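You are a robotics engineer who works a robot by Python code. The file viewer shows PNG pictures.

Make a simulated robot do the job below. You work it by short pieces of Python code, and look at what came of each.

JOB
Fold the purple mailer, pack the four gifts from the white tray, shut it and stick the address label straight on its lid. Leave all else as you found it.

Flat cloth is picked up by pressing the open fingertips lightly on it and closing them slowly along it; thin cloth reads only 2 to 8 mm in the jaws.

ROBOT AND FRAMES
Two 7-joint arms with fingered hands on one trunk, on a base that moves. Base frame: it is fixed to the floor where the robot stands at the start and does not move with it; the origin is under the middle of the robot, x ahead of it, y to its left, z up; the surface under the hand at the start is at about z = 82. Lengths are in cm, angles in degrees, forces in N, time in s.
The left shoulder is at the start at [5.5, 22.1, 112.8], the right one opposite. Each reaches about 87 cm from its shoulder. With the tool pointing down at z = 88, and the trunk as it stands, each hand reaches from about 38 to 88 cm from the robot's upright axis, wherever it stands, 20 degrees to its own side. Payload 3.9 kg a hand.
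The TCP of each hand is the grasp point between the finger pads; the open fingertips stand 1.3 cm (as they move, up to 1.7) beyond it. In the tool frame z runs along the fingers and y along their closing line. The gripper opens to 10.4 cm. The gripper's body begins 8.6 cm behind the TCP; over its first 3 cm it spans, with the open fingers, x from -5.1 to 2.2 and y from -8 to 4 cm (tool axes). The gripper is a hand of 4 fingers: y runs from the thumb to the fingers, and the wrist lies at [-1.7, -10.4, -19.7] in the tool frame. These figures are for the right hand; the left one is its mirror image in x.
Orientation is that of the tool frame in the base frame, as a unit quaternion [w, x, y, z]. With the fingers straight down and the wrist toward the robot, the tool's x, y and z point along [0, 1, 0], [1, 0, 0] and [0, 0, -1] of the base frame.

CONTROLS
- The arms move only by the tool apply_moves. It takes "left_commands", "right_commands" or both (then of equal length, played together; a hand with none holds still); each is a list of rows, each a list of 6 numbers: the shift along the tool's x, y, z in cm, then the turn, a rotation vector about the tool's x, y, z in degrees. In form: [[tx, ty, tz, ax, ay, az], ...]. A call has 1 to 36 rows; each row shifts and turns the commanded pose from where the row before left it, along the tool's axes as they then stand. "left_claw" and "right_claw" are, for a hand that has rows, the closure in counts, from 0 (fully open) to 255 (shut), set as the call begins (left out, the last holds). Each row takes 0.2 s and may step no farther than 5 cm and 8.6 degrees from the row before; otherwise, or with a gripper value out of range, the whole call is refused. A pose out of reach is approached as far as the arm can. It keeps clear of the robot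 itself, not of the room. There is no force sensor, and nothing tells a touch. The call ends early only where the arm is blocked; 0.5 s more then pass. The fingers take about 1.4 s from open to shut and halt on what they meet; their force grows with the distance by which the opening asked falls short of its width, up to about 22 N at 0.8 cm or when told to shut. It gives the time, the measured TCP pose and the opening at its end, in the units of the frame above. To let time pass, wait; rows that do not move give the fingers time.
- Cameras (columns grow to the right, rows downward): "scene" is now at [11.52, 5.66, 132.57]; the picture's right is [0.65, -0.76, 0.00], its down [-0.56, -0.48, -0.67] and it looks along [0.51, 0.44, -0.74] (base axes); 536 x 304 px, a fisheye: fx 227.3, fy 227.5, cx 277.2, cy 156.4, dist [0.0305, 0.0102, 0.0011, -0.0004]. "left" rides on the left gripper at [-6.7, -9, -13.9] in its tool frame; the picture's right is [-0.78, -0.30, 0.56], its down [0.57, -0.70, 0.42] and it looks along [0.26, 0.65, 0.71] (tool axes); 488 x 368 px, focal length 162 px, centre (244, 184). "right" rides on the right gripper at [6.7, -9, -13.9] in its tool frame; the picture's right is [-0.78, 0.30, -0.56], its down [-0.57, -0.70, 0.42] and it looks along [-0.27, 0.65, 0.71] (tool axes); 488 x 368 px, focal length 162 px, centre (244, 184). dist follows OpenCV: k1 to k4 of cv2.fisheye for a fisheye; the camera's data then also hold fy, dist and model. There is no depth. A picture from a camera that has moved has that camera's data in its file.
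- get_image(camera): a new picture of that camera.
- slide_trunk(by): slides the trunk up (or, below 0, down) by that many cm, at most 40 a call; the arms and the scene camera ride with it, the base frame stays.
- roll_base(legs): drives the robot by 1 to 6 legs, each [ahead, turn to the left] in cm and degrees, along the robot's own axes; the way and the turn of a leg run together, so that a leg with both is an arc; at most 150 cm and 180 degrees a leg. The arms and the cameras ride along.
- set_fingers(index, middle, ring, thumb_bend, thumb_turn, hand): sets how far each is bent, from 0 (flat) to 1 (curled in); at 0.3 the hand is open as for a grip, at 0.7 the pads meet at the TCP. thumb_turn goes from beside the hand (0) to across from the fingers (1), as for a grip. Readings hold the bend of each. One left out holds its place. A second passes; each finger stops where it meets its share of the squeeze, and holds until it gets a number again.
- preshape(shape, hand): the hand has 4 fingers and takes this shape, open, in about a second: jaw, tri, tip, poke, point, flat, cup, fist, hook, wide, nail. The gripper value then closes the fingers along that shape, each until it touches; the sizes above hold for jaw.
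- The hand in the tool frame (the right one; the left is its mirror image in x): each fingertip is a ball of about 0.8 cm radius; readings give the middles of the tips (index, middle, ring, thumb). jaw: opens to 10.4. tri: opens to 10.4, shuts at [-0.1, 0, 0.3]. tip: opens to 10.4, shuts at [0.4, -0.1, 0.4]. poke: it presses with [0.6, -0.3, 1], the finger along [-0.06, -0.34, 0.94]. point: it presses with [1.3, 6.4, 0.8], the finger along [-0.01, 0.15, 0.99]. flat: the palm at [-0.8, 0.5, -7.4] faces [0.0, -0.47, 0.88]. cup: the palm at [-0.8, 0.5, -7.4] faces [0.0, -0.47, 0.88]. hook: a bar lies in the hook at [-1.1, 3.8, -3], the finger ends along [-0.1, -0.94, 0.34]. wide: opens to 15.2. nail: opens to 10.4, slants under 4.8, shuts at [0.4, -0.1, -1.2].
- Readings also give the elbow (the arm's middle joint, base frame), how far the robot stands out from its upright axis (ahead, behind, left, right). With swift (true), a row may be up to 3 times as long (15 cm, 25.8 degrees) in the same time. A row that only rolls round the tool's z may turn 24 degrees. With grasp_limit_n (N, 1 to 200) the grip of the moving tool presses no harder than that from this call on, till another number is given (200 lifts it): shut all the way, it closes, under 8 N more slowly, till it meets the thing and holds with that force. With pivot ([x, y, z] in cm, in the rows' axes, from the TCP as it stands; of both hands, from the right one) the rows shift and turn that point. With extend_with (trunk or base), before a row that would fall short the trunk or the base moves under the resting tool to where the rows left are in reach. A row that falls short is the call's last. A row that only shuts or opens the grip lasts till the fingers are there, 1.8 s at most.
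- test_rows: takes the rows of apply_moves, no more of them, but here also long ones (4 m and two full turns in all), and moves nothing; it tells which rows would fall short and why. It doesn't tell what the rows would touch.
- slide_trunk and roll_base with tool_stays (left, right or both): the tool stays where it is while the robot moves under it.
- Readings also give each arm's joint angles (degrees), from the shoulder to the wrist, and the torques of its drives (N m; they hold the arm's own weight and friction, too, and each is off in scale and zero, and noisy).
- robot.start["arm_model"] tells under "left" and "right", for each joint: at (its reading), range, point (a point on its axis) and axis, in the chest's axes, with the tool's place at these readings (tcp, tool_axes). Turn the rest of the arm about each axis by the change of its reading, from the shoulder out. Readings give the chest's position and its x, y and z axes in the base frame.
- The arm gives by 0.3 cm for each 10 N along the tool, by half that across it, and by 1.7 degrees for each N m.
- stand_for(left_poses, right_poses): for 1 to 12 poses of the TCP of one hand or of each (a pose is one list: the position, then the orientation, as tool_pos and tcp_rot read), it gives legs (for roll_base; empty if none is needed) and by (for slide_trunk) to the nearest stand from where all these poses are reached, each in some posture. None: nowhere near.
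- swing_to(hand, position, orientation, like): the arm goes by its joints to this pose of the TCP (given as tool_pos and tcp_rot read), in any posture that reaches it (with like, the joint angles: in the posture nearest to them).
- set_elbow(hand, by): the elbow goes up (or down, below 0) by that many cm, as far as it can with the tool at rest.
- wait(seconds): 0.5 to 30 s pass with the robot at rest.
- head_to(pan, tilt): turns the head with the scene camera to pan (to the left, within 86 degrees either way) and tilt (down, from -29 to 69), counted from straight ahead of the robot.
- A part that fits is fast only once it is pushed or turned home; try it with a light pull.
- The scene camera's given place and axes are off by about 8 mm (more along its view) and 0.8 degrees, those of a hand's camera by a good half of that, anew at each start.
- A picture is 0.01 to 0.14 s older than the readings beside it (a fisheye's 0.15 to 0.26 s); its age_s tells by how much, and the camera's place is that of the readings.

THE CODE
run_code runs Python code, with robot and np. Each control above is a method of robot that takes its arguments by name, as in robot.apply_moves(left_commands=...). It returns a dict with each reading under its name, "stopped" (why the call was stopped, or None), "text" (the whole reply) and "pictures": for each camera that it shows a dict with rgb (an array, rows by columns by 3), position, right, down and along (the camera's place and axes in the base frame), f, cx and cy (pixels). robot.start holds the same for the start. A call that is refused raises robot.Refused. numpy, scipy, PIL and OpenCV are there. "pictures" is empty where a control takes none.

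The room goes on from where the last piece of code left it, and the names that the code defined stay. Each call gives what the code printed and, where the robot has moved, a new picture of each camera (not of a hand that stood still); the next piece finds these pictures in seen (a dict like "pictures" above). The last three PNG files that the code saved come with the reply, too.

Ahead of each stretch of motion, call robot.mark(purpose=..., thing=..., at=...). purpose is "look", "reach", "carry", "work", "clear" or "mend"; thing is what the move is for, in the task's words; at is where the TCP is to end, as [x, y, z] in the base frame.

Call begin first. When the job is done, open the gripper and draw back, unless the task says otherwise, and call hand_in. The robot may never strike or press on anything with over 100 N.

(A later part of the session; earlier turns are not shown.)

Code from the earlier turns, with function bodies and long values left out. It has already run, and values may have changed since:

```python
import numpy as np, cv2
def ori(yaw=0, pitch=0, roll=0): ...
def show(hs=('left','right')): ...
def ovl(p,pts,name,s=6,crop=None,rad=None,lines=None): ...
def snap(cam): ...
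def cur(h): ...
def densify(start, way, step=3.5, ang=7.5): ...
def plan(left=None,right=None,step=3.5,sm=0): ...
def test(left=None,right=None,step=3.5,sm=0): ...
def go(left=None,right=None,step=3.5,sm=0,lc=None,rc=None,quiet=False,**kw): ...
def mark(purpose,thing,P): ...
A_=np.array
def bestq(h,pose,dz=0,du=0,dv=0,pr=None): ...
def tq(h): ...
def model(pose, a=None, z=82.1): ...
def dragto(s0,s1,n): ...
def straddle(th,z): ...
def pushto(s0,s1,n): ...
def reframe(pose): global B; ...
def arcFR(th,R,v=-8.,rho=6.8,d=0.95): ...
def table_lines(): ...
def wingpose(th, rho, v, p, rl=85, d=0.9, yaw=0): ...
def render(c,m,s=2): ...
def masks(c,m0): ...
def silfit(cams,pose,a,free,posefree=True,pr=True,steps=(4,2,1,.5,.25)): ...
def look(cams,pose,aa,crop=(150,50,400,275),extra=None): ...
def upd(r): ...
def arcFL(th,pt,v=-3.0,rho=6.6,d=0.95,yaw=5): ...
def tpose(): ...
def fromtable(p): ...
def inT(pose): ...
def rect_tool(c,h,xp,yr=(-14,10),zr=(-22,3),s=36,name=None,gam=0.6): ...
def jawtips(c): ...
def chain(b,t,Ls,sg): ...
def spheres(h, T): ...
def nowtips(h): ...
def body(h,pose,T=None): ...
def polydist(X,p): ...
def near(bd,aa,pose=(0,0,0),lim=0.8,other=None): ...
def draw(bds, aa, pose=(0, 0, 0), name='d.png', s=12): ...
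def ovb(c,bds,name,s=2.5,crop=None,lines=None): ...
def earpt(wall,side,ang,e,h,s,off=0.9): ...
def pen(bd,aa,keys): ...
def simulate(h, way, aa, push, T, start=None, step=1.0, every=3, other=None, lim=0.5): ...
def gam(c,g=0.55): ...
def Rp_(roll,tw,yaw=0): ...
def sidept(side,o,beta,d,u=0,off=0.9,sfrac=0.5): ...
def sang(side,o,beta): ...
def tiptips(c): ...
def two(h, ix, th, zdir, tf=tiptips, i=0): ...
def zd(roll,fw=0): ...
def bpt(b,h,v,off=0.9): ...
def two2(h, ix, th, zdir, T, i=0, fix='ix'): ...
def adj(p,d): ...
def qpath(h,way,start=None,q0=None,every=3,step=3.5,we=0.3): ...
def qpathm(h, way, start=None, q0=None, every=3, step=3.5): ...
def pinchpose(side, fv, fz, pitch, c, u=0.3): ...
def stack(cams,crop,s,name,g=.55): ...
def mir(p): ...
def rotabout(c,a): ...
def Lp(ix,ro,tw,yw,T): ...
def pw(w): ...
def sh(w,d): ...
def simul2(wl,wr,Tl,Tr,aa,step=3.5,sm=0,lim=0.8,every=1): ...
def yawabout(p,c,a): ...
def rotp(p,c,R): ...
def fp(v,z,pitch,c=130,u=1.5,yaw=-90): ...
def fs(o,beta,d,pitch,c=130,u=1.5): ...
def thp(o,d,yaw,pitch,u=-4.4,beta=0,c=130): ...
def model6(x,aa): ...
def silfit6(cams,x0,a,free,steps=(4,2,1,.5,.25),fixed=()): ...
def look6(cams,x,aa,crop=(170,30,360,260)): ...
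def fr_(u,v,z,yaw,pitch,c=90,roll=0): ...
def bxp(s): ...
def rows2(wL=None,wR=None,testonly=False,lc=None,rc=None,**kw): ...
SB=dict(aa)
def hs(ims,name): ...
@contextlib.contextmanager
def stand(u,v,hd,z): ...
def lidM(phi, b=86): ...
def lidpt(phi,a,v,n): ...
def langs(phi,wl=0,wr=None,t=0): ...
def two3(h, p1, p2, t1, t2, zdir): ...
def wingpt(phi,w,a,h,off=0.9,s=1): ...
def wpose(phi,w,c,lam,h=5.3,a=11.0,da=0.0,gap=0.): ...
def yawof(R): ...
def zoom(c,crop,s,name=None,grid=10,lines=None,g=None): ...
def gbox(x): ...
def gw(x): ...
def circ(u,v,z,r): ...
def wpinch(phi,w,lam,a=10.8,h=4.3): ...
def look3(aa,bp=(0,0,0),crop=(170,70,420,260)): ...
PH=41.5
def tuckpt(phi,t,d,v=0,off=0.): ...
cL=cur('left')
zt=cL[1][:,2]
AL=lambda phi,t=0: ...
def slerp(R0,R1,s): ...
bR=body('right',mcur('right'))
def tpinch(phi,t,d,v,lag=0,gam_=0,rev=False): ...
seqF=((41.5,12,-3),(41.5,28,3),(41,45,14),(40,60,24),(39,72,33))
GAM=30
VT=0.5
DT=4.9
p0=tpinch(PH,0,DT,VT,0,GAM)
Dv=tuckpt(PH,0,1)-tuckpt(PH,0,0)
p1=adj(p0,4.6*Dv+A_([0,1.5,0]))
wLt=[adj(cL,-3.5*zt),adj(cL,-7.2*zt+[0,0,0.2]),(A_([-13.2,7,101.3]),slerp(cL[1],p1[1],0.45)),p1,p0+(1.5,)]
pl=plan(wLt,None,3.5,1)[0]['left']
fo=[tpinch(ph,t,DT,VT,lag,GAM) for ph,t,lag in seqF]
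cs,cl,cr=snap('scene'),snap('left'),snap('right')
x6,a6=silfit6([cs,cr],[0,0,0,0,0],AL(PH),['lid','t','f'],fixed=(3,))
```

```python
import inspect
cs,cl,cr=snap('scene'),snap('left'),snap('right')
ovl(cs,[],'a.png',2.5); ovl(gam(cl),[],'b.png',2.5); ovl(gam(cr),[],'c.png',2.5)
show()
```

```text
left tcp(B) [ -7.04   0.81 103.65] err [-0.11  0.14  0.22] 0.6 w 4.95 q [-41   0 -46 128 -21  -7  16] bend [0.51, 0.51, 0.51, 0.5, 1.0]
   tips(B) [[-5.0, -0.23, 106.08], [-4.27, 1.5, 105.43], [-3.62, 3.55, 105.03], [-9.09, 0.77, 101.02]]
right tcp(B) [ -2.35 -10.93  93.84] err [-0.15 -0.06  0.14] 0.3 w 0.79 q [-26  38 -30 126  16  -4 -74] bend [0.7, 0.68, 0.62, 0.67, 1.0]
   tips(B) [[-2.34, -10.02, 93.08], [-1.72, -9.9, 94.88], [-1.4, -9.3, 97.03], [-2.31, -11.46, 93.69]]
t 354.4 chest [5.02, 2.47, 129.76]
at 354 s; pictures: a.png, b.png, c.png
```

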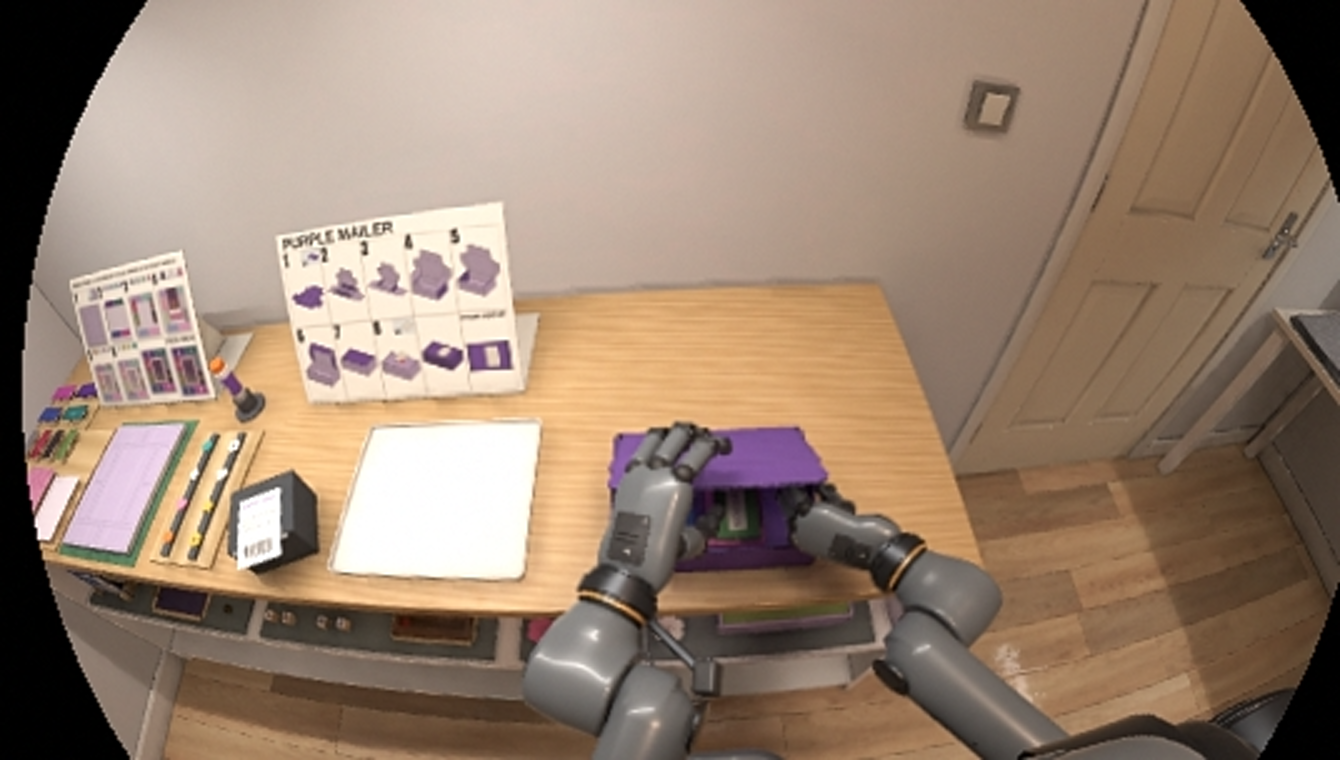

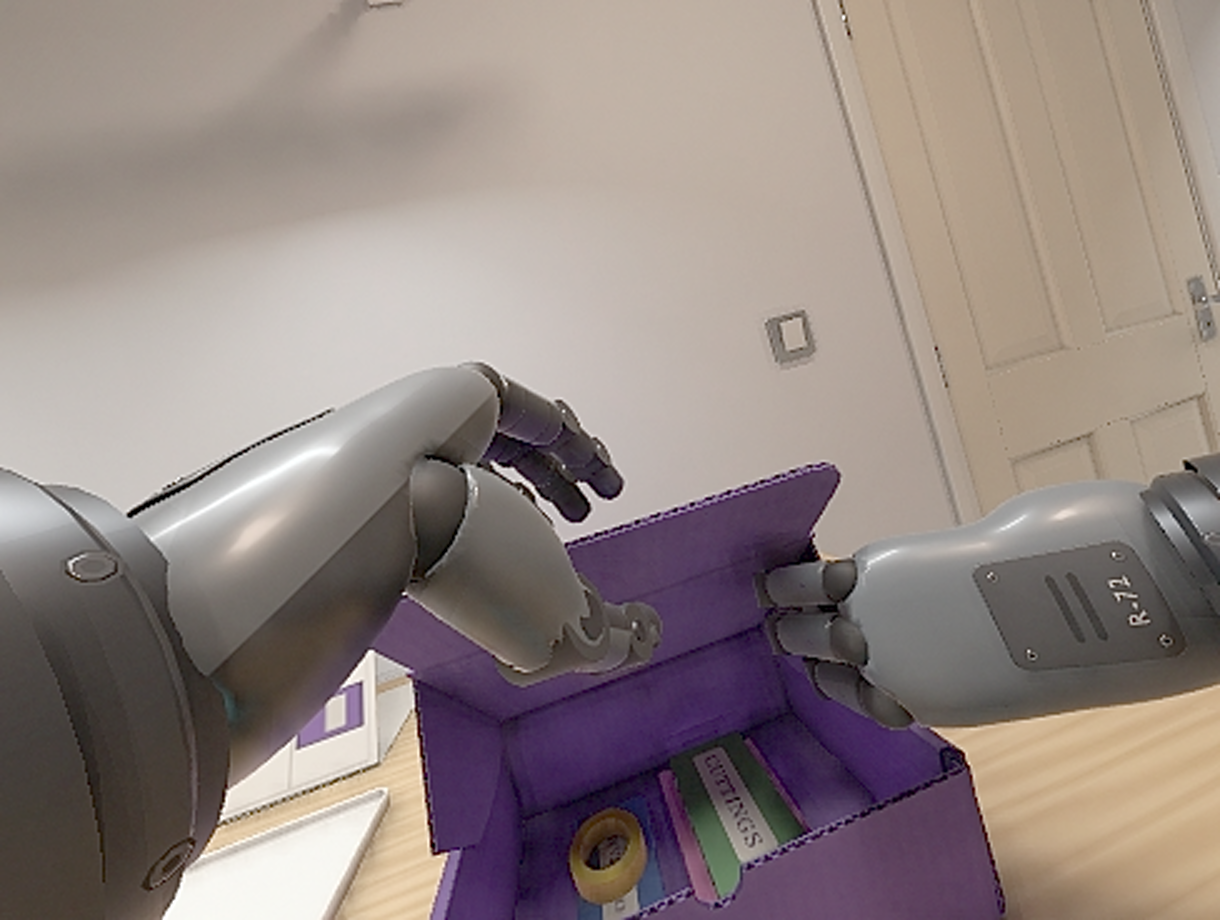

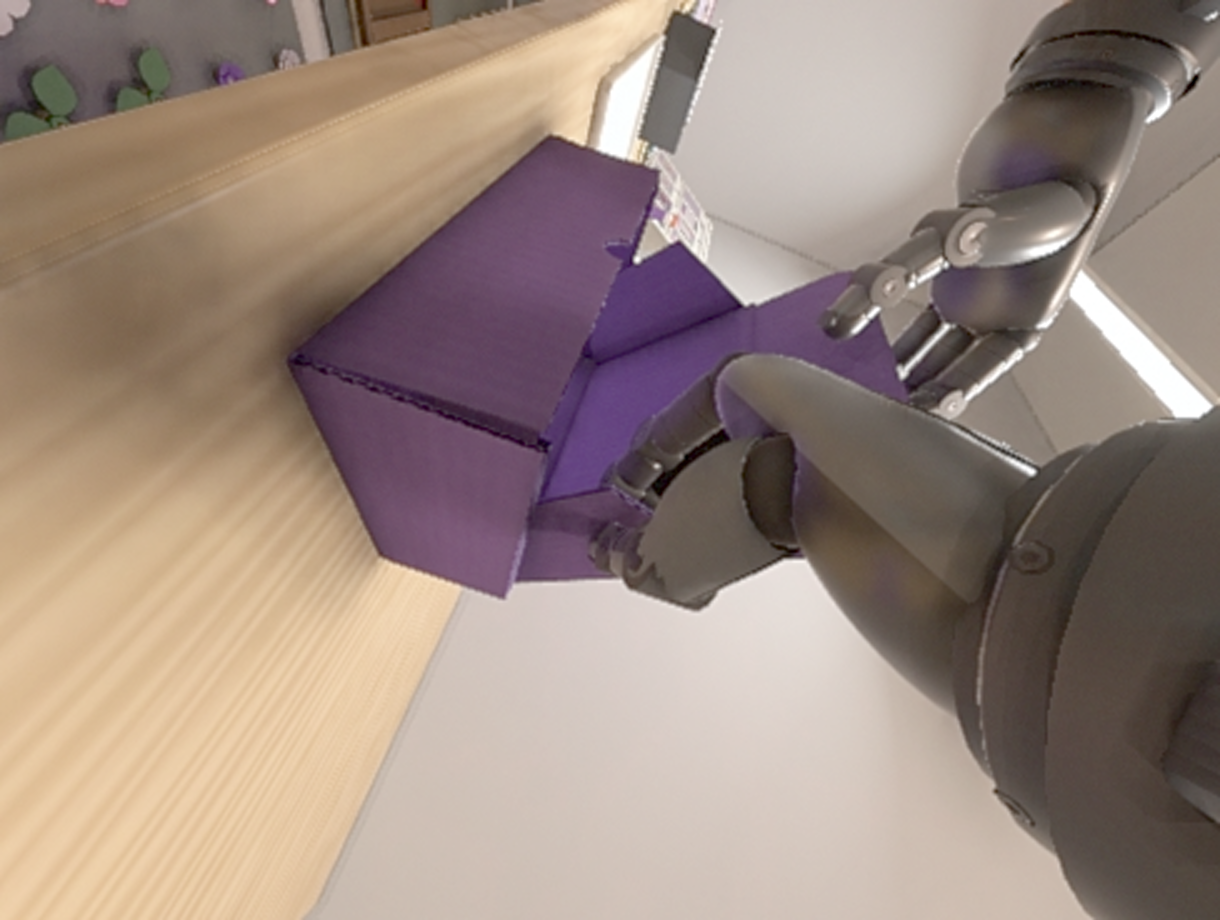

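```python
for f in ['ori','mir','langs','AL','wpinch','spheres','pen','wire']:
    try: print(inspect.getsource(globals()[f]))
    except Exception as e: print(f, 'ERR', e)
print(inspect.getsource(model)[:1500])
print(SB)
look6([cs,cl,cr],x6,AL(41.5,3),crop=(220,150,360,250))
print(tq('left'),tq('right'))
```

```text
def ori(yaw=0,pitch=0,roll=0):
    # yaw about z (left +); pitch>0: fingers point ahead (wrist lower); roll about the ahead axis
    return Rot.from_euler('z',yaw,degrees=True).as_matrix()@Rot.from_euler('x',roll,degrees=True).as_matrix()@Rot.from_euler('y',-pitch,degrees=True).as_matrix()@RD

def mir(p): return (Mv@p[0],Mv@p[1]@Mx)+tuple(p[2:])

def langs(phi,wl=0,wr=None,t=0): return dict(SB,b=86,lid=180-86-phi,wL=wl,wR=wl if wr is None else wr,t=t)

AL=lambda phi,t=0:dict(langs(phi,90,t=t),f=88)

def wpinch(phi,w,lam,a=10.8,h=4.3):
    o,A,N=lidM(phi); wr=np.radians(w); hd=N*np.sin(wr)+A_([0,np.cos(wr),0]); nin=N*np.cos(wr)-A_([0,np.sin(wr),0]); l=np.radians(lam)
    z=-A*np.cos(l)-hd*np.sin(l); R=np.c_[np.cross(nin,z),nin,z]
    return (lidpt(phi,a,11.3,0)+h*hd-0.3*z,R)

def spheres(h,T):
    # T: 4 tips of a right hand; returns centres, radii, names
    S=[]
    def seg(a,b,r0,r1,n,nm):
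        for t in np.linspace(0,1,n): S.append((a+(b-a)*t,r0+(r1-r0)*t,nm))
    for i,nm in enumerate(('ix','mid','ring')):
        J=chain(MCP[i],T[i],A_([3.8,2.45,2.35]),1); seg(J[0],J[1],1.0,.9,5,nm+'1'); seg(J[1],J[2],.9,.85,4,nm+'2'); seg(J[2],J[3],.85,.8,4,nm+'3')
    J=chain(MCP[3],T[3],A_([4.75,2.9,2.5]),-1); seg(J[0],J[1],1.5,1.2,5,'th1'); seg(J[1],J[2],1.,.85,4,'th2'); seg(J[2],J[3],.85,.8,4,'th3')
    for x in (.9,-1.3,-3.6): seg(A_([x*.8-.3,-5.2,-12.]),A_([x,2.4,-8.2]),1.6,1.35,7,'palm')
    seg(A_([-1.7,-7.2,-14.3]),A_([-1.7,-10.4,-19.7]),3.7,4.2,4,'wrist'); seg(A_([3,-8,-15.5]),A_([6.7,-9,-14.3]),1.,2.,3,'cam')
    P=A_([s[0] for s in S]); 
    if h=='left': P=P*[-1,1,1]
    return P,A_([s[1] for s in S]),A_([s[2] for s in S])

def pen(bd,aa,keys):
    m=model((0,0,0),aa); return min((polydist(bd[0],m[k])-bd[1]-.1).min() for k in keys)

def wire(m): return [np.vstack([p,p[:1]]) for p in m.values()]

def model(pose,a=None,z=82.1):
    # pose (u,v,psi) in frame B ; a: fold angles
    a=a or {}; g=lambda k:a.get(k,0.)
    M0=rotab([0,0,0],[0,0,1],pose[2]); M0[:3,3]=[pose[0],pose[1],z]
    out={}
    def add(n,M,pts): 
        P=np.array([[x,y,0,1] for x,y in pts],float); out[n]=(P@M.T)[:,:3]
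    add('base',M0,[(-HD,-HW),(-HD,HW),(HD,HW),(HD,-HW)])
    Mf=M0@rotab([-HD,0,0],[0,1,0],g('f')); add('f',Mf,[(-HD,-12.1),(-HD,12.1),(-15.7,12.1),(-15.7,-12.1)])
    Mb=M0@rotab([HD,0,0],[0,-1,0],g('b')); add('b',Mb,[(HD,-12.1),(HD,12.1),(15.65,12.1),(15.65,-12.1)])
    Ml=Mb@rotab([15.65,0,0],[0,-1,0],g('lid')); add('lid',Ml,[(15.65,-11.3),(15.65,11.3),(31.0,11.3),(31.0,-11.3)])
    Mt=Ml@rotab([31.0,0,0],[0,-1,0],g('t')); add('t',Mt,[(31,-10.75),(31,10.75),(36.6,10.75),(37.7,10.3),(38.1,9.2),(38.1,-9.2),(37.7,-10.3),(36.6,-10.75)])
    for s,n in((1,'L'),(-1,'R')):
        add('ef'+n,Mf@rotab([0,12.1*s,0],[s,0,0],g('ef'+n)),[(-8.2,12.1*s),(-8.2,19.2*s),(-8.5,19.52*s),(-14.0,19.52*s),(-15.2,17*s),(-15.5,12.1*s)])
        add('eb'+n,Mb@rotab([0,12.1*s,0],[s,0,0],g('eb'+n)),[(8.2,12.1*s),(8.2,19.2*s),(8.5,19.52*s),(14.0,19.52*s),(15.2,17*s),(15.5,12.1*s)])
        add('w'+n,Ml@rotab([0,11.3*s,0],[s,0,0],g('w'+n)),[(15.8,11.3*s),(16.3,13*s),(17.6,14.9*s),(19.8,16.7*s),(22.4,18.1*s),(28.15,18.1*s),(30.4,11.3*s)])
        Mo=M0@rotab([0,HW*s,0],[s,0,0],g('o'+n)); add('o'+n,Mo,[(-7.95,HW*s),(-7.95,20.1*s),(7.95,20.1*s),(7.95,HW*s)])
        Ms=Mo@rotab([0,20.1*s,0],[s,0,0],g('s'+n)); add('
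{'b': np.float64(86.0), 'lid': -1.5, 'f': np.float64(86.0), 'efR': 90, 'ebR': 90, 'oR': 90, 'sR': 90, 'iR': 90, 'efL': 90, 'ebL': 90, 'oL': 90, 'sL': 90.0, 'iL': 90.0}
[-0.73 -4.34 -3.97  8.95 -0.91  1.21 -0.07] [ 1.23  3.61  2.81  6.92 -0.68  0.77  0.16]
at 354 s; pictures: a.png, b.png, c.png
```

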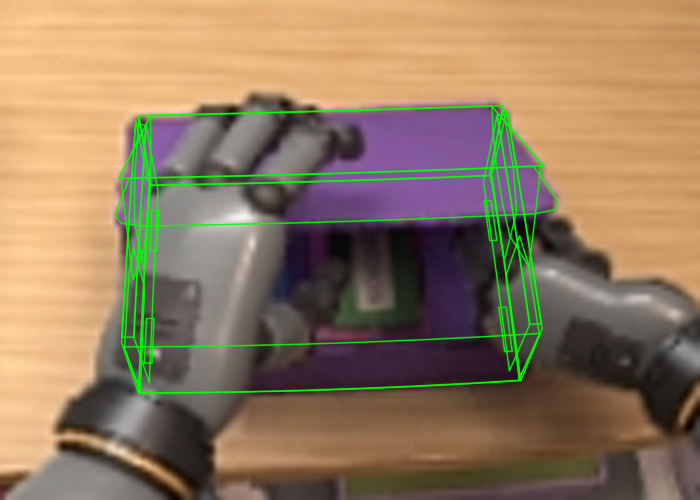

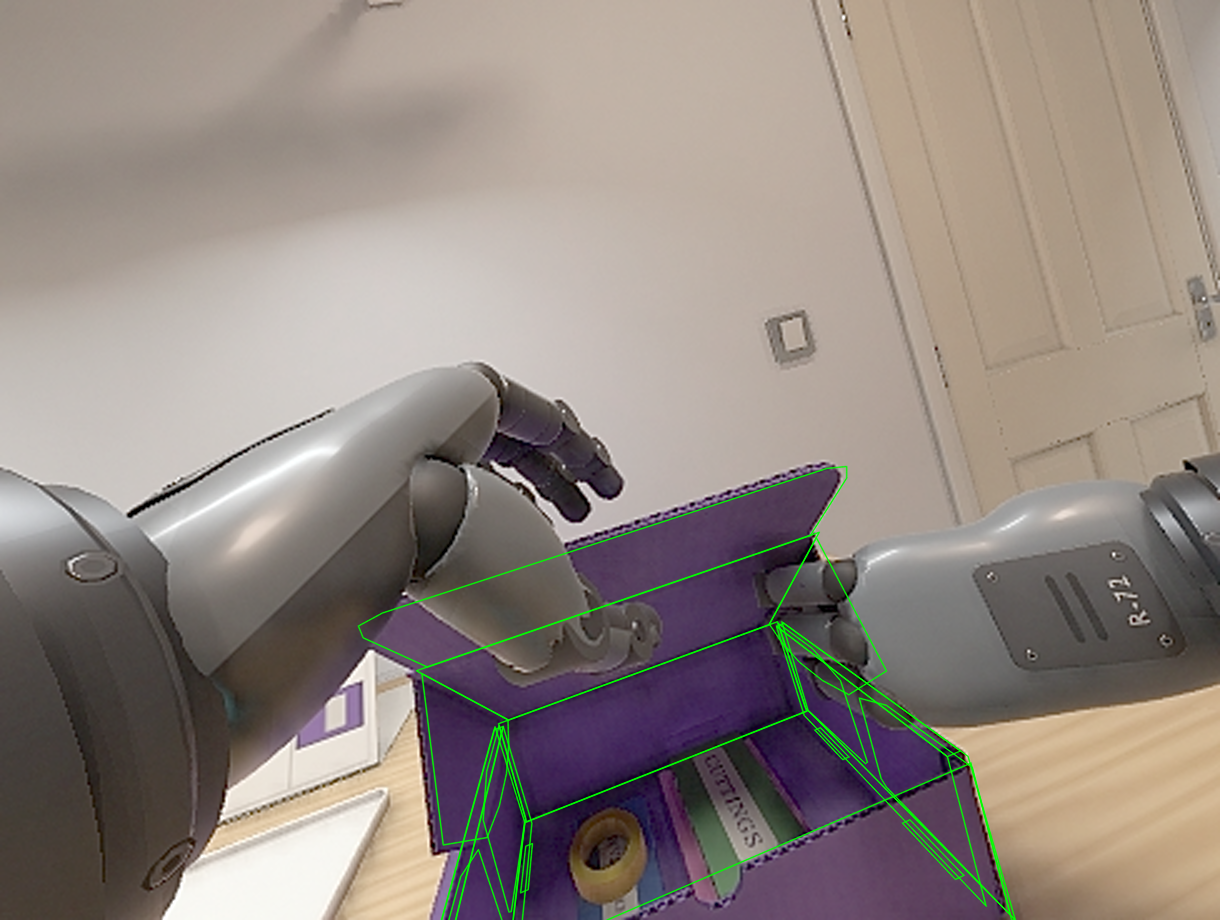

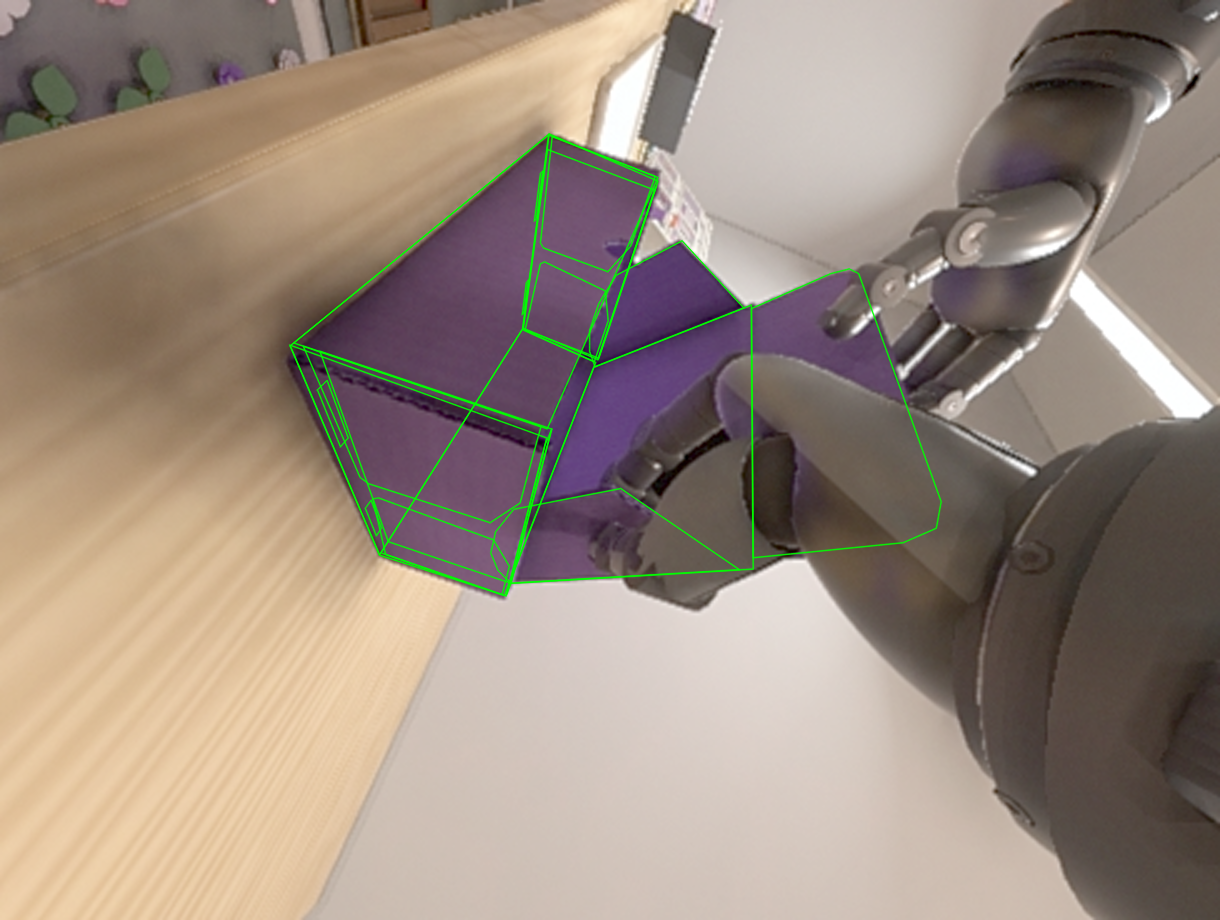

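```python
reframe(x6[:3]); x6=np.zeros(5)
show()
PL,RL=cur('left'); PR,RR=cur('right'); print(RR.round(2)); print(RL.round(2))
tip=PL+0.35*RL[:,2]; o,A,N=lidM(41.5); e=tip-lidpt(41.5,15.35,0,0); print('d',e@A,'n',e@N,'v',e[1])
VT=round(float(e[1]),2); DT=round(float(e@A),2)
f1=[tpinch(41.5,12,DT,VT,-3,GAM),tpinch(41.5,22,DT,VT,0,GAM)]
test(left=f1)
print(near(body('right',cur('right')),AL(41.5,22),lim=1.5,other=body('left',f1[-1],255)))
print(near(body('right',cur('right'),135),AL(41.5,22),lim=1.5,other=body('left',f1[-1],255)))
for yaw,pit,roll in [(90,0,0),(90,20,0),(90,20,15),(90,0,15),(90,20,25),(70,20,0),(90,35,0),(90,35,15)]:
    R=ori(yaw,pit,roll); T=jawtips(100)@R.T; 
    p=(A_([10,0,88.5]),R); print(yaw,pit,roll,T.round(1).tolist()); bestq('right',p,pr=' ')
```

```text
left tcp(B) [ -7.43   0.37 103.65] err [-0.11  0.13  0.22] 0.6 w 4.95 q [-41   0 -46 128 -21  -7  16] bend [0.51, 0.51, 0.51, 0.5, 1.0]
   tips(B) [[-5.36, -0.62, 106.08], [-4.68, 1.13, 105.43], [-4.08, 3.2, 105.03], [-9.47, 0.28, 101.02]]
right tcp(B) [ -2.43 -11.25  93.84] err [-0.15 -0.06  0.14] 0.3 w 0.79 q [-26  38 -30 126  16  -4 -74] bend [0.7, 0.68, 0.62, 0.67, 1.0]
   tips(B) [[-2.45, -10.33, 93.08], [-1.83, -10.21, 94.88], [-1.52, -9.6, 97.03], [-2.38, -11.78, 93.69]]
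t 354.4 chest [5.02, 2.47, 129.76]
[[-0.31  0.03  0.95]
 [ 0.08  1.   -0.  ]
 [-0.95  0.08 -0.31]]
[[ 0.35  0.66  0.66]
 [ 0.88  0.02 -0.48]
 [-0.33  0.75 -0.57]]
d 5.1839421201290765 n 0.2512107673497651 v 0.06452562839493917
4 rows: every row is in reach
left fingertips at the last pose, as now bent (base frame): [[44.5, 16.6, 105.1], [44.7, 18.7, 104.7], [44.6, 20.8, 104.6], [42.4, 16.8, 98.7]]
{'lid': (0.3, 'ring3'), 't': (0.6, 'palm'), 'wR': (-0.5, 'th3')}
{'lid': (0.1, 'ring3'), 't': (0.6, 'palm')}
90 0 0 [[-1.0, 3.9, -0.3], [1.1, 4.0, -0.4], [3.3, 4.0, 0.0], [-0.0, -4.0, -0.2]]
  r [ 48  32 -54  76  86 -60 -52] 0.0 0.03 elb [-17. -30. 115.]
90 20 0 [[-1.0, 3.8, 1.0], [1.1, 3.9, 1.0], [3.3, 3.7, 1.4], [-0.0, -3.7, -1.5]]
  r [ 50  36 -71  51 -38  53  77] 0.0 0.03 elb [-17. -31. 116.]
90 20 15 [[-0.7, 3.8, 1.2], [1.3, 3.9, 0.7], [3.5, 3.7, 0.5], [-0.4, -3.7, -1.5]]
  r [ 57  26 -85  31 -23  68  81] 0.0 0.09 elb [-15. -25. 116.]
90 0 15 [[-1.1, 3.9, -0.1], [1.0, 4.0, -0.7], [3.2, 4.0, -0.9], [-0.0, -4.0, -0.2]]
  r [ 56  23 -52  52  97 -74 -58] 0.0 0.08 elb [-14. -24. 117.]
90 20 25 [[-0.5, 3.8, 1.3], [1.4, 3.9, 0.4], [3.6, 3.7, -0.2], [-0.6, -3.7, -1.4]]
  r [ 58  11 -21  22  92 -85 -75] 0.2 0.44 elb [-14. -19. 117.]
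70 20 0 [[0.3, 3.9, 1.0], [2.4, 3.2, 1.0], [4.4, 2.4, 1.4], [-1.3, -3.5, -1.5]]
  r [ 27  32 -37  88  79 -45 -46] 0.0 0.02 elb [-25. -33. 109.]
90 35 0 [[-1.0, 3.4, 2.0], [1.1, 3.5, 1.9], [3.3, 3.2, 2.3], [-0.0, -3.2, -2.4]]
  r [ 46  31 -71  42 -20  62  60] 0.0 0.04 elb [-18. -29. 113.]
90 35 15 [[-0.5, 3.4, 2.2], [1.6, 3.5, 1.6], [3.8, 3.2, 1.3], [-0.6, -3.2, -2.4]]
  r [ 43  17 -19  42 103 -80 -81] 0.0 0.12 elb [-18. -24. 112.]
at 354 s; pictures: scene
```

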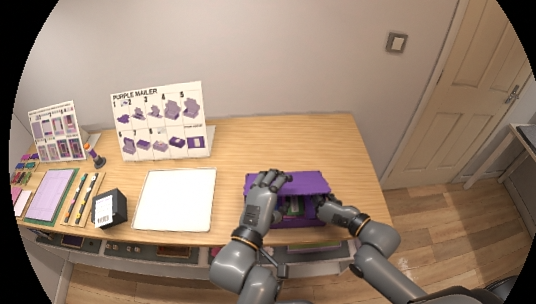

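```python
DT=5.1
f1=[tpinch(41.5,11,DT,VT,-3,GAM),tpinch(41.5,21,DT,VT,0,GAM)]
mark('work','tuck flap of the purple mailer',f1[-1][0])
c0=cur('left')
r=rows2(wL=[c0]*4,lc=255,grasp_limit_n=12)
print(tq('left'))
if r['left_gripper_width']<1.0:
    go(left=f1,step=1.0); print(tq('left'))
cs,cl,cr=snap('scene'),snap('left'),snap('right')
look6([cs,cl,cr],x6,AL(41.5,21),crop=(220,150,360,250))
```

```text
left tcp(B) [ -7.51   0.38 103.72] err [-0.19  0.14  0.29] 0.5 w 0.0 q [-41   0 -46 128 -21  -7  16] bend [0.71, 0.71, 0.71, 0.67, 1.0]
   tips(B) [[-7.31, -0.45, 103.97], [-6.64, 1.2, 103.45], [-6.18, 2.93, 103.03], [-8.07, 0.22, 102.79]]
t 357.7 chest [4.99, 2.47, 129.76]
[-0.7  -3.61 -3.9   7.86 -0.69  1.02  0.05]
left tcp(B) [ -8.35   0.39 102.5 ] err [-0.25  0.16  0.63] 0.2 w 0.0 q [-39   2 -41 114 -20  26  12] bend [0.7, 0.71, 0.71, 0.68, 1.0]
   tips(B) [[-8.23, -0.41, 102.95], [-7.42, 1.19, 102.57], [-6.83, 3.06, 102.28], [-8.59, 0.21, 101.46]]
t 358.8 chest [5.0, 2.47, 129.73]
[-1.89 -2.29 -2.17  5.98 -0.57 -0.51 -0.07]
at 359 s; pictures: scene, left, a.png, b.png, c.png
```

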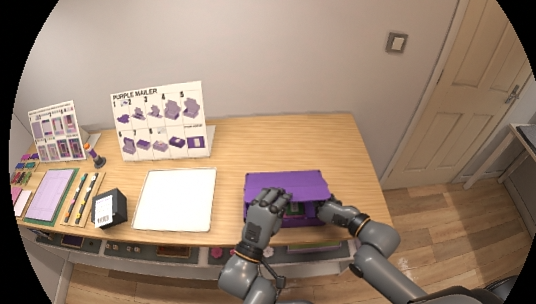

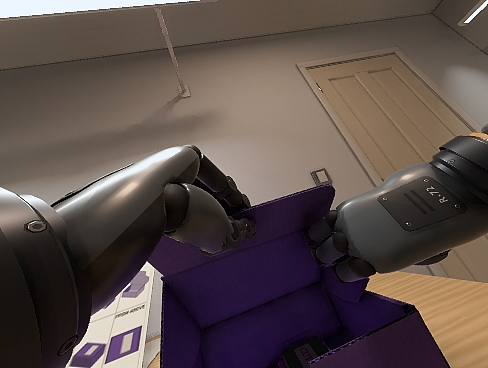

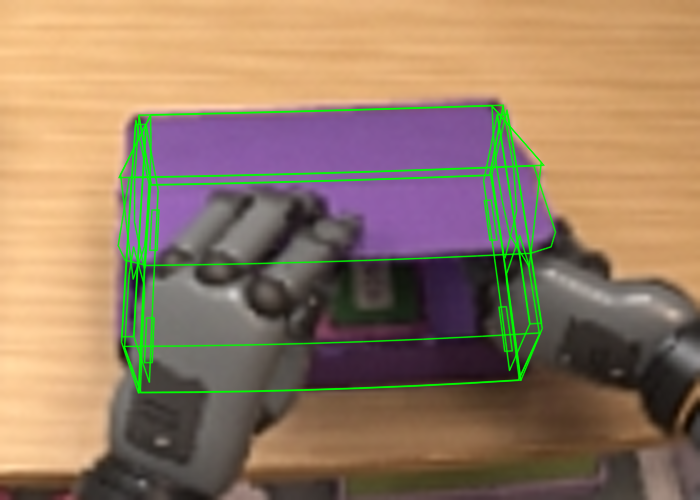

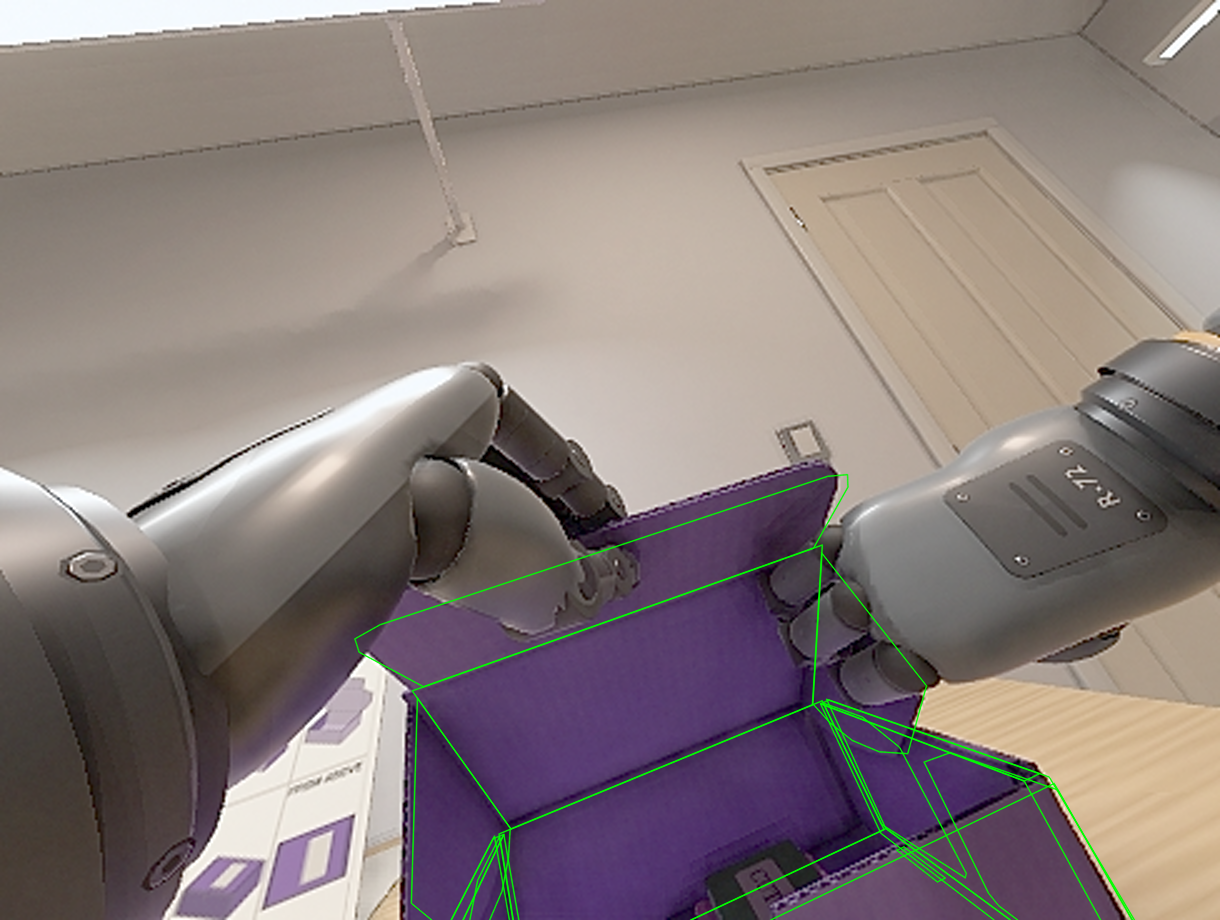

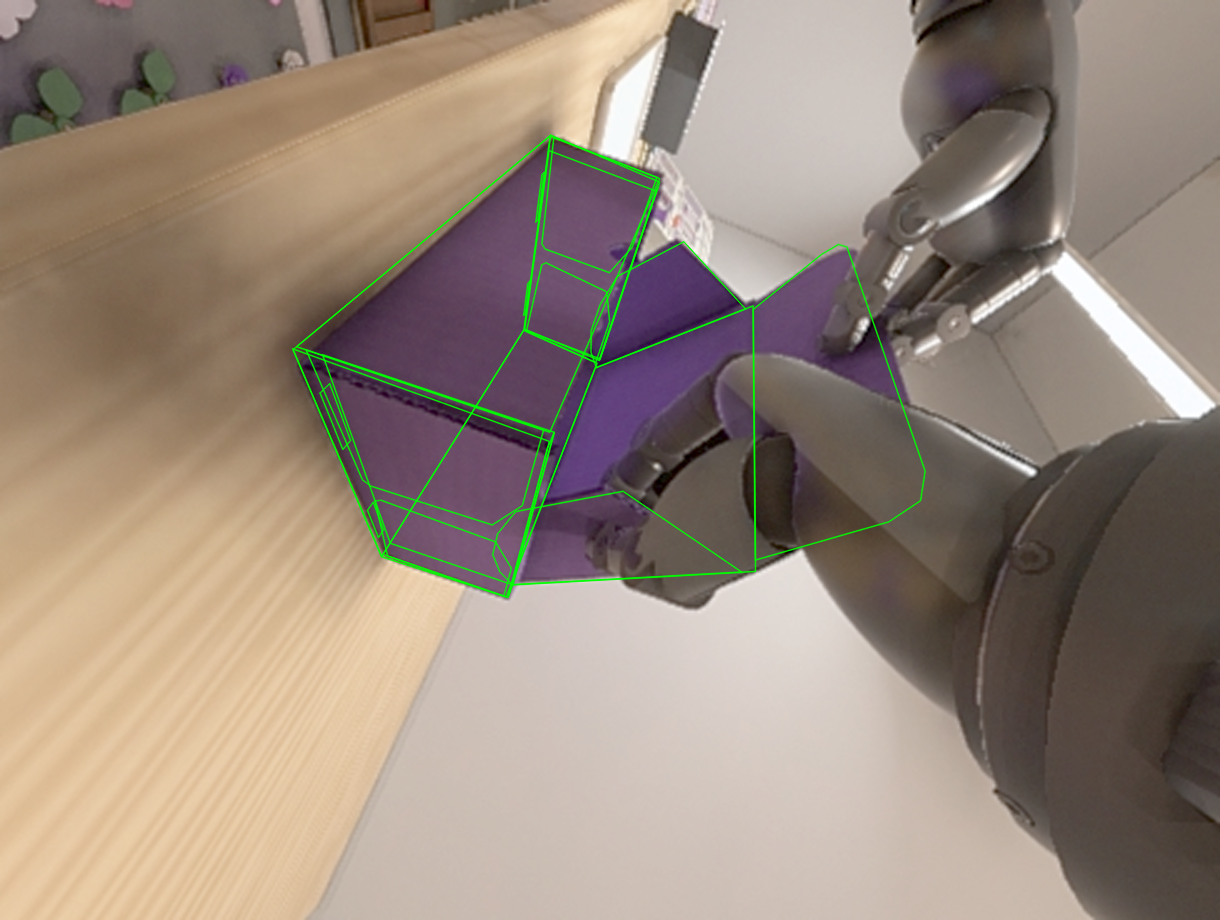

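```python
aa=AL(41.5,20)
PR,RR=cur('right')
Rb=ori(83,10,0)
for u in (10.6,10.3,10.0,9.8):
    p=(A_([u,-1.0,88.3]),Rb); bd=body('right',p,100); print(u,near(bd,aa,lim=1.0), (jawtips(100)@Rb.T+p[0]).round(1).tolist())
w1=(PR+[-4.6,0,0.2],RR,1.6); w2=(PR+[-5.2,-6.5,0.3],RR,2.5)
w3=(A_([3,-20,95]),slerp(RR,Rb,0.42),4); w4=(A_([12.5,-15,93]),slerp(RR,Rb,0.85),4); w5=(A_([13,-3,89.5]),Rb,4); w6=(A_([11.4,-1,88.3]),Rb,1.5)
wR=[w1,w2,w3,w4,w5,w6]
bl=body('left',cur('left'))
_=simulate('right',wR,aa,{},lambda s:135 if s<0.3 else 100,step=1.5,every=1,other=bl,lim=1.0)
qpathm('right',wR,every=2); test(right=wR)
```

```text
10.6 {'b': (0.6, 'th2'), 'lid': (0.6, 'th2')} [[10.1, 3.0, 88.6], [12.2, 2.8, 88.6], [14.4, 2.5, 89.0], [10.1, -4.9, 87.4]]
10.3 {'b': (0.3, 'th2'), 'lid': (0.3, 'th2')} [[9.8, 3.0, 88.6], [11.9, 2.8, 88.6], [14.1, 2.5, 89.0], [9.8, -4.9, 87.4]]
10.0 {'b': (-0.0, 'th2'), 'lid': (-0.0, 'th2')} [[9.5, 3.0, 88.6], [11.6, 2.8, 88.6], [13.8, 2.5, 89.0], [9.5, -4.9, 87.4]]
9.8 {'b': (-0.2, 'th2'), 'lid': (-0.2, 'th2')} [[9.3, 3.0, 88.6], [11.4, 2.8, 88.6], [13.6, 2.5, 89.0], [9.3, -4.9, 87.4]]
0 [ -3.8 -11.2  93.8] {} {}
1 [ -5.4 -11.2  93.8] {} {}
2 [ -6.9 -11.2  93.9] {} {}
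3 [ -7.1 -13.4  93.9] {} {}
4 [ -7.3 -15.5  94. ] {} {}
5 [ -7.5 -17.7  94. ] {} {}
6 [ -6.5 -17.9  94.1] {} {}
7 [ -5.6 -18.1  94.2] {} {}
8 [ -4.6 -18.3  94.3] {} {}
9 [ -3.7 -18.5  94.4] {} {}
10 [ -2.7 -18.7  94.5] {} {}
11 [ -1.8 -18.9  94.5] {} {}
12 [ -0.8 -19.2  94.6] {} {}
13 [  0.1 -19.4  94.7] {} {}
14 [  1.1 -19.6  94.8] {} {}
15 [  2.  -19.8  94.9] {} {}
16 [  3. -20.  95.] {} {}
17 [  3.9 -19.5  94.8] {} {}
18 [  4.7 -19.1  94.6] {} {}
19 [  5.6 -18.6  94.5] {} {}
20 [  6.5 -18.2  94.3] {} {}
21 [  7.3 -17.7  94.1] {} {}
22 [  8.2 -17.3  93.9] {} {}
23 [  9.  -16.8  93.7] {} {}
24 [  9.9 -16.4  93.5] {} {}
25 [ 10.8 -15.9  93.4] {} {}
26 [ 11.6 -15.5  93.2] {} {}
27 [ 12.5 -15.   93. ] {} {}
28 [ 12.6 -12.   92.1] {} {}
29 [12.8 -9.  91.2] {} {}
30 [12.9 -6.  90.4] {} {}
31 [13.  -3.  89.5] {} {}
32 [12.2 -2.  88.9] {} {}
33 [11.4 -1.  88.3] {} {}
   0 [-29  37 -31 127  14  -4 -75] 0.0
   2 [-35  38 -31 130  12  -2 -76] 0.0
   4 [-37  46 -26 130  16   4 -73] 0.0
   6 [-34  55 -23 130  22   2 -65] 0.0
   8 [-20  67 -25 129  35  -6 -53] 0.01
   10 [  8  84 -44 125  62  -6 -50] 0.04
   12 [ 22  75 -44 115  92 -25 -67] 0.01
   14 [ 33  63 -45  98 101 -42 -68] 0.0
   16 [ 42  53 -48  86 103 -50 -65] 0.0
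   18 [ 46  43 -52  78 101 -52 -61] 0.0
   20 [ 48  38 -55  74 100 -51 -58] 0.0
   21 [ 47  38 -56  76  99 -49 -57] 0.0
22 rows: every row is in reach
right fingertips at the last pose, as now bent (base frame): [[60.8, 24.3, 88.3], [62.6, 25.0, 88.4], [64.3, 26.2, 88.9], [61.8, 23.0, 88.3]]
at 359 s; pictures: scene
```

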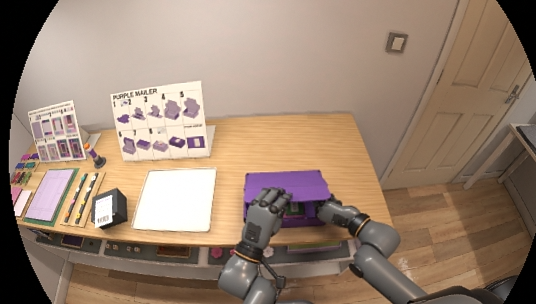

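```python
w1=(PR+[-4.4,0,0.2],RR,1.6); w2=(PR+[-4.8,-6.5,0.3],RR,2.5)
w3=(A_([3,-19.5,95]),slerp(RR,Rb,0.42),4); w4=(A_([12.5,-14.5,93]),slerp(RR,Rb,0.85),4); w5=(A_([12.8,-3.5,89.5]),Rb,3.5); w6=(A_([11.2,-1,88.2]),Rb,1.5)
mark('clear','right wing of the lid',w2[0])
c0=cur('right'); rows2(wR=[c0]*3+densify(c0,[w1,w2]),rc=135)
mark('reach','back wall of the purple mailer',w6[0])
go(right=[w3,w4,w5,w6],sm=2,rc=100)
cs,cl,cr=snap('scene'),snap('left'),snap('right')
look6([cs,cl,cr],x6,AL(41.5,20),crop=(220,130,360,250))
```

```text
right tcp(B) [ -7.13 -17.71  93.89] err [-0.04 -0.02 -0.11] 0.4 w 4.87 q [-38  51 -24 129  17   8 -69] bend [0.51, 0.51, 0.51, 0.51, 1.0]
   tips(B) [[-6.98, -14.44, 93.11], [-6.37, -14.59, 95.13], [-6.11, -14.67, 97.23], [-6.98, -20.96, 93.47]]
t 362.2 chest [5.01, 2.47, 129.72]
right tcp(B) [11.17 -1.12 88.34] err [-0.03 -0.12  0.14] 0.3 w 6.18 q [ 49  40 -60  77 102 -46 -57] bend [0.45, 0.46, 0.46, 0.48, 1.0]
   tips(B) [[10.74, 2.83, 88.57], [12.76, 2.63, 88.63], [14.93, 2.34, 89.05], [10.67, -5.05, 87.28]]
t 365.9 chest [5.01, 2.57, 129.82]
at 366 s; pictures: scene, right, left, a.png, b.png, c.png
```

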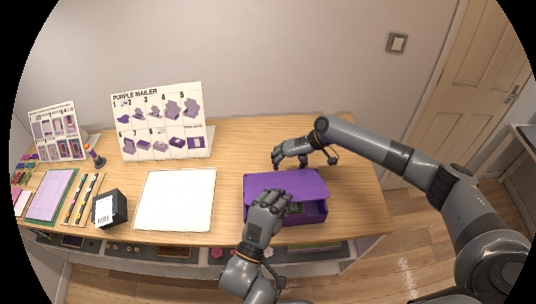

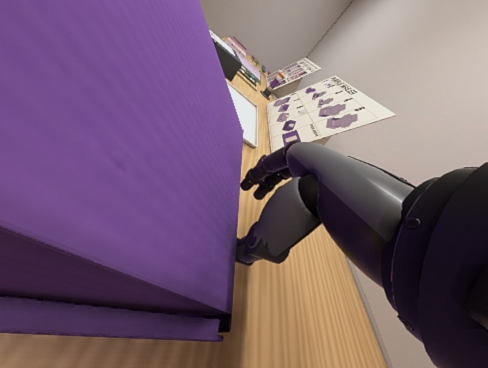

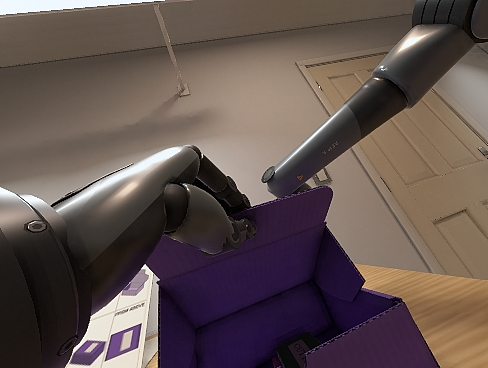

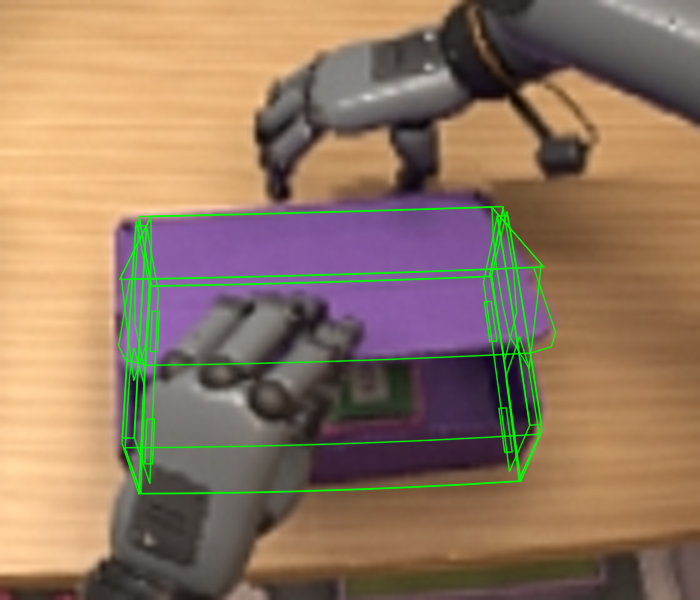

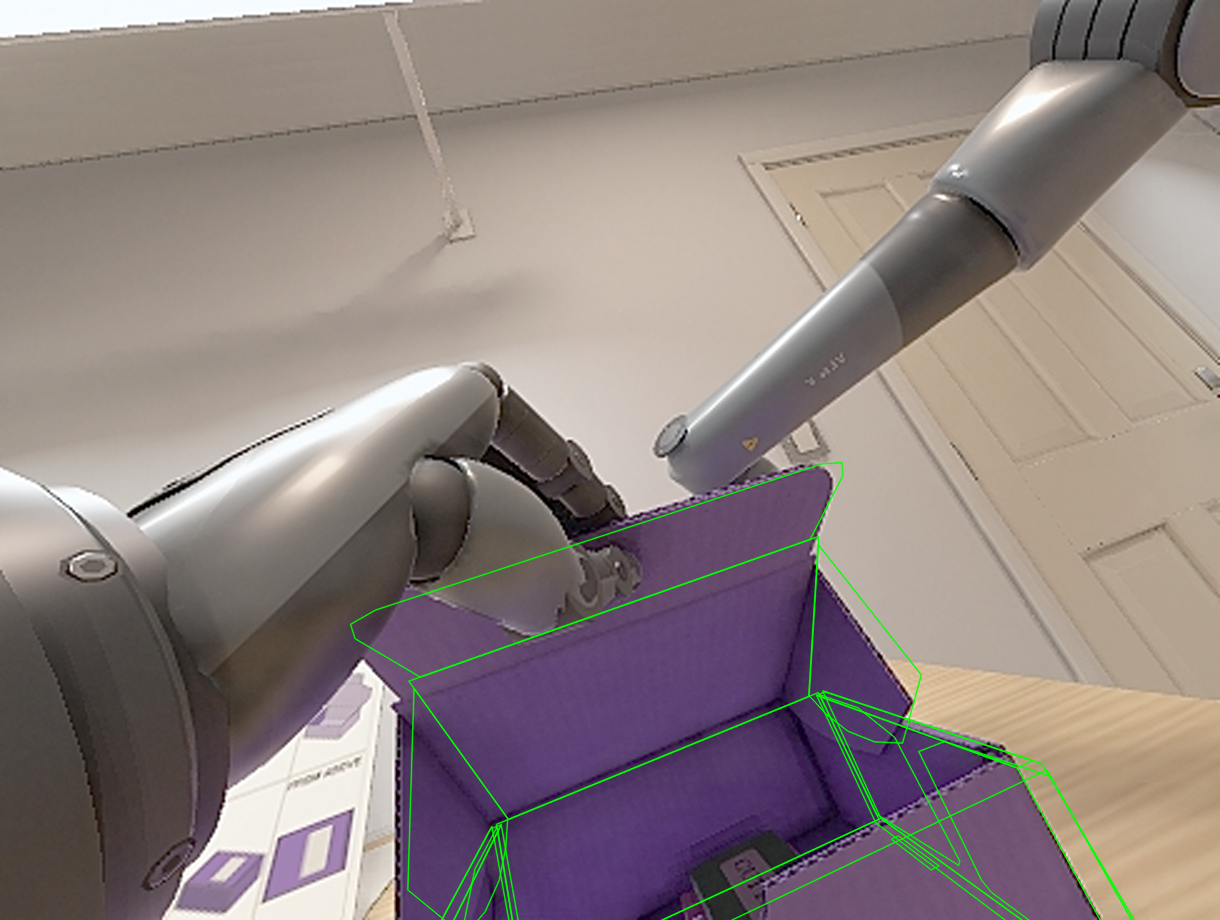

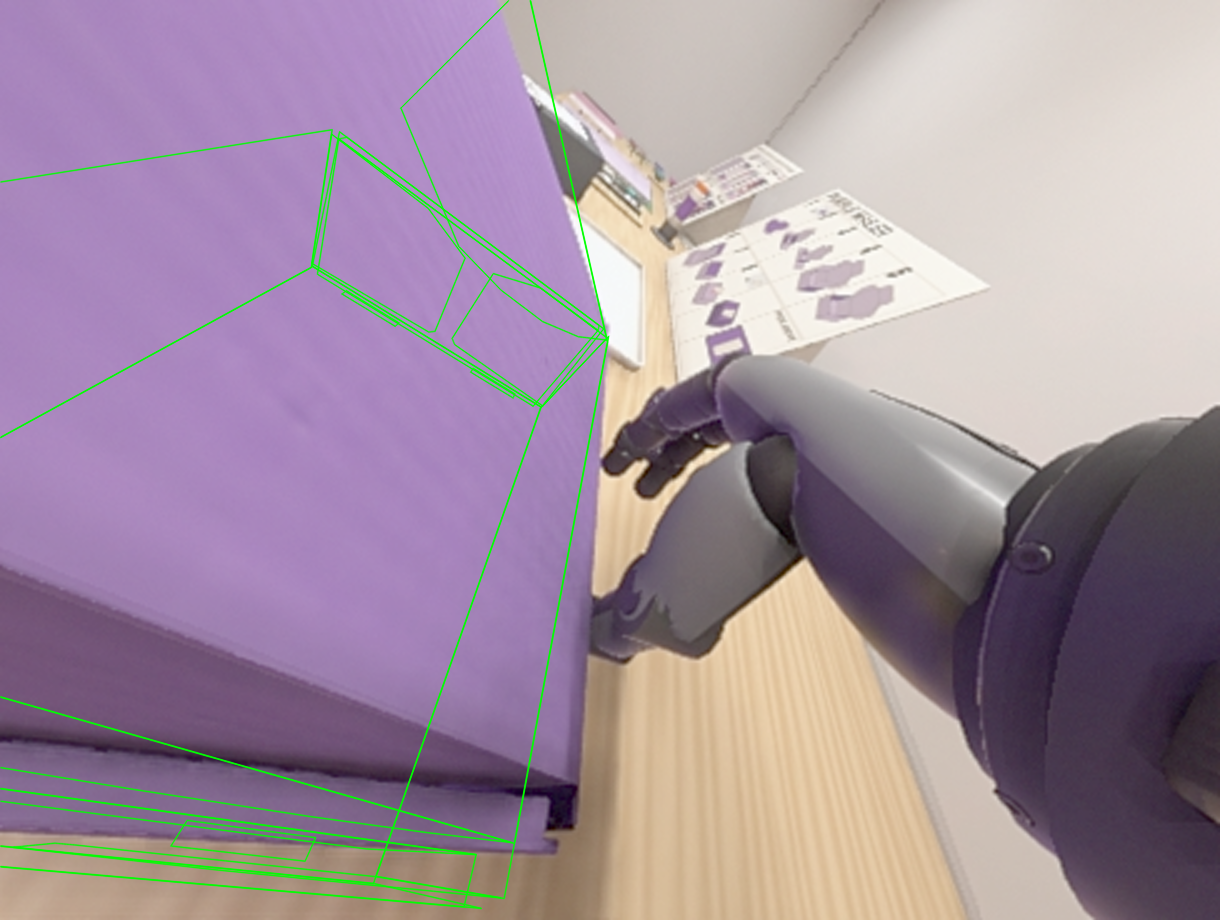

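```python
aa=AL(41,15)
x6,af=silfit6([cs,cl,cr],A_([0.5,0.6,3,0,0]),aa,['lid','t','b'],fixed=(3,4))
print('phi',180-af['b']-af['lid'])
look6([cs,cl,cr],x6,af,crop=(220,130,360,250)); show(); print(tq('left'))
```

```text
pose [0.75 0.35 3.75 0.   0.  ] {'lid': 55.0, 't': 9.0, 'b': 86.5} 3180
phi 38.5
left tcp(B) [ -8.25   0.31 102.04] err [-0.15  0.07  0.17] 0.5 w 0.0 q [-38   2 -41 114 -20  26  12] bend [0.7, 0.71, 0.72, 0.67, 1.0]
   tips(B) [[-8.16, -0.5, 102.46], [-7.27, 1.09, 102.02], [-6.75, 2.9, 101.65], [-8.53, 0.08, 100.96]]
right tcp(B) [11.17 -1.12 88.34] err [-0.03 -0.12  0.14] 0.3 w 6.18 q [ 49  40 -60  77 102 -46 -57] bend [0.45, 0.46, 0.46, 0.48, 1.0]
   tips(B) [[10.74, 2.83, 88.57], [12.76, 2.63, 88.63], [14.93, 2.34, 89.05], [10.67, -5.05, 87.28]]
t 365.9 chest [5.01, 2.57, 129.82]
[-0.8  -3.6  -3.6   7.62 -0.83  0.85 -0.02]
at 366 s; pictures: a.png, b.png, c.png
```

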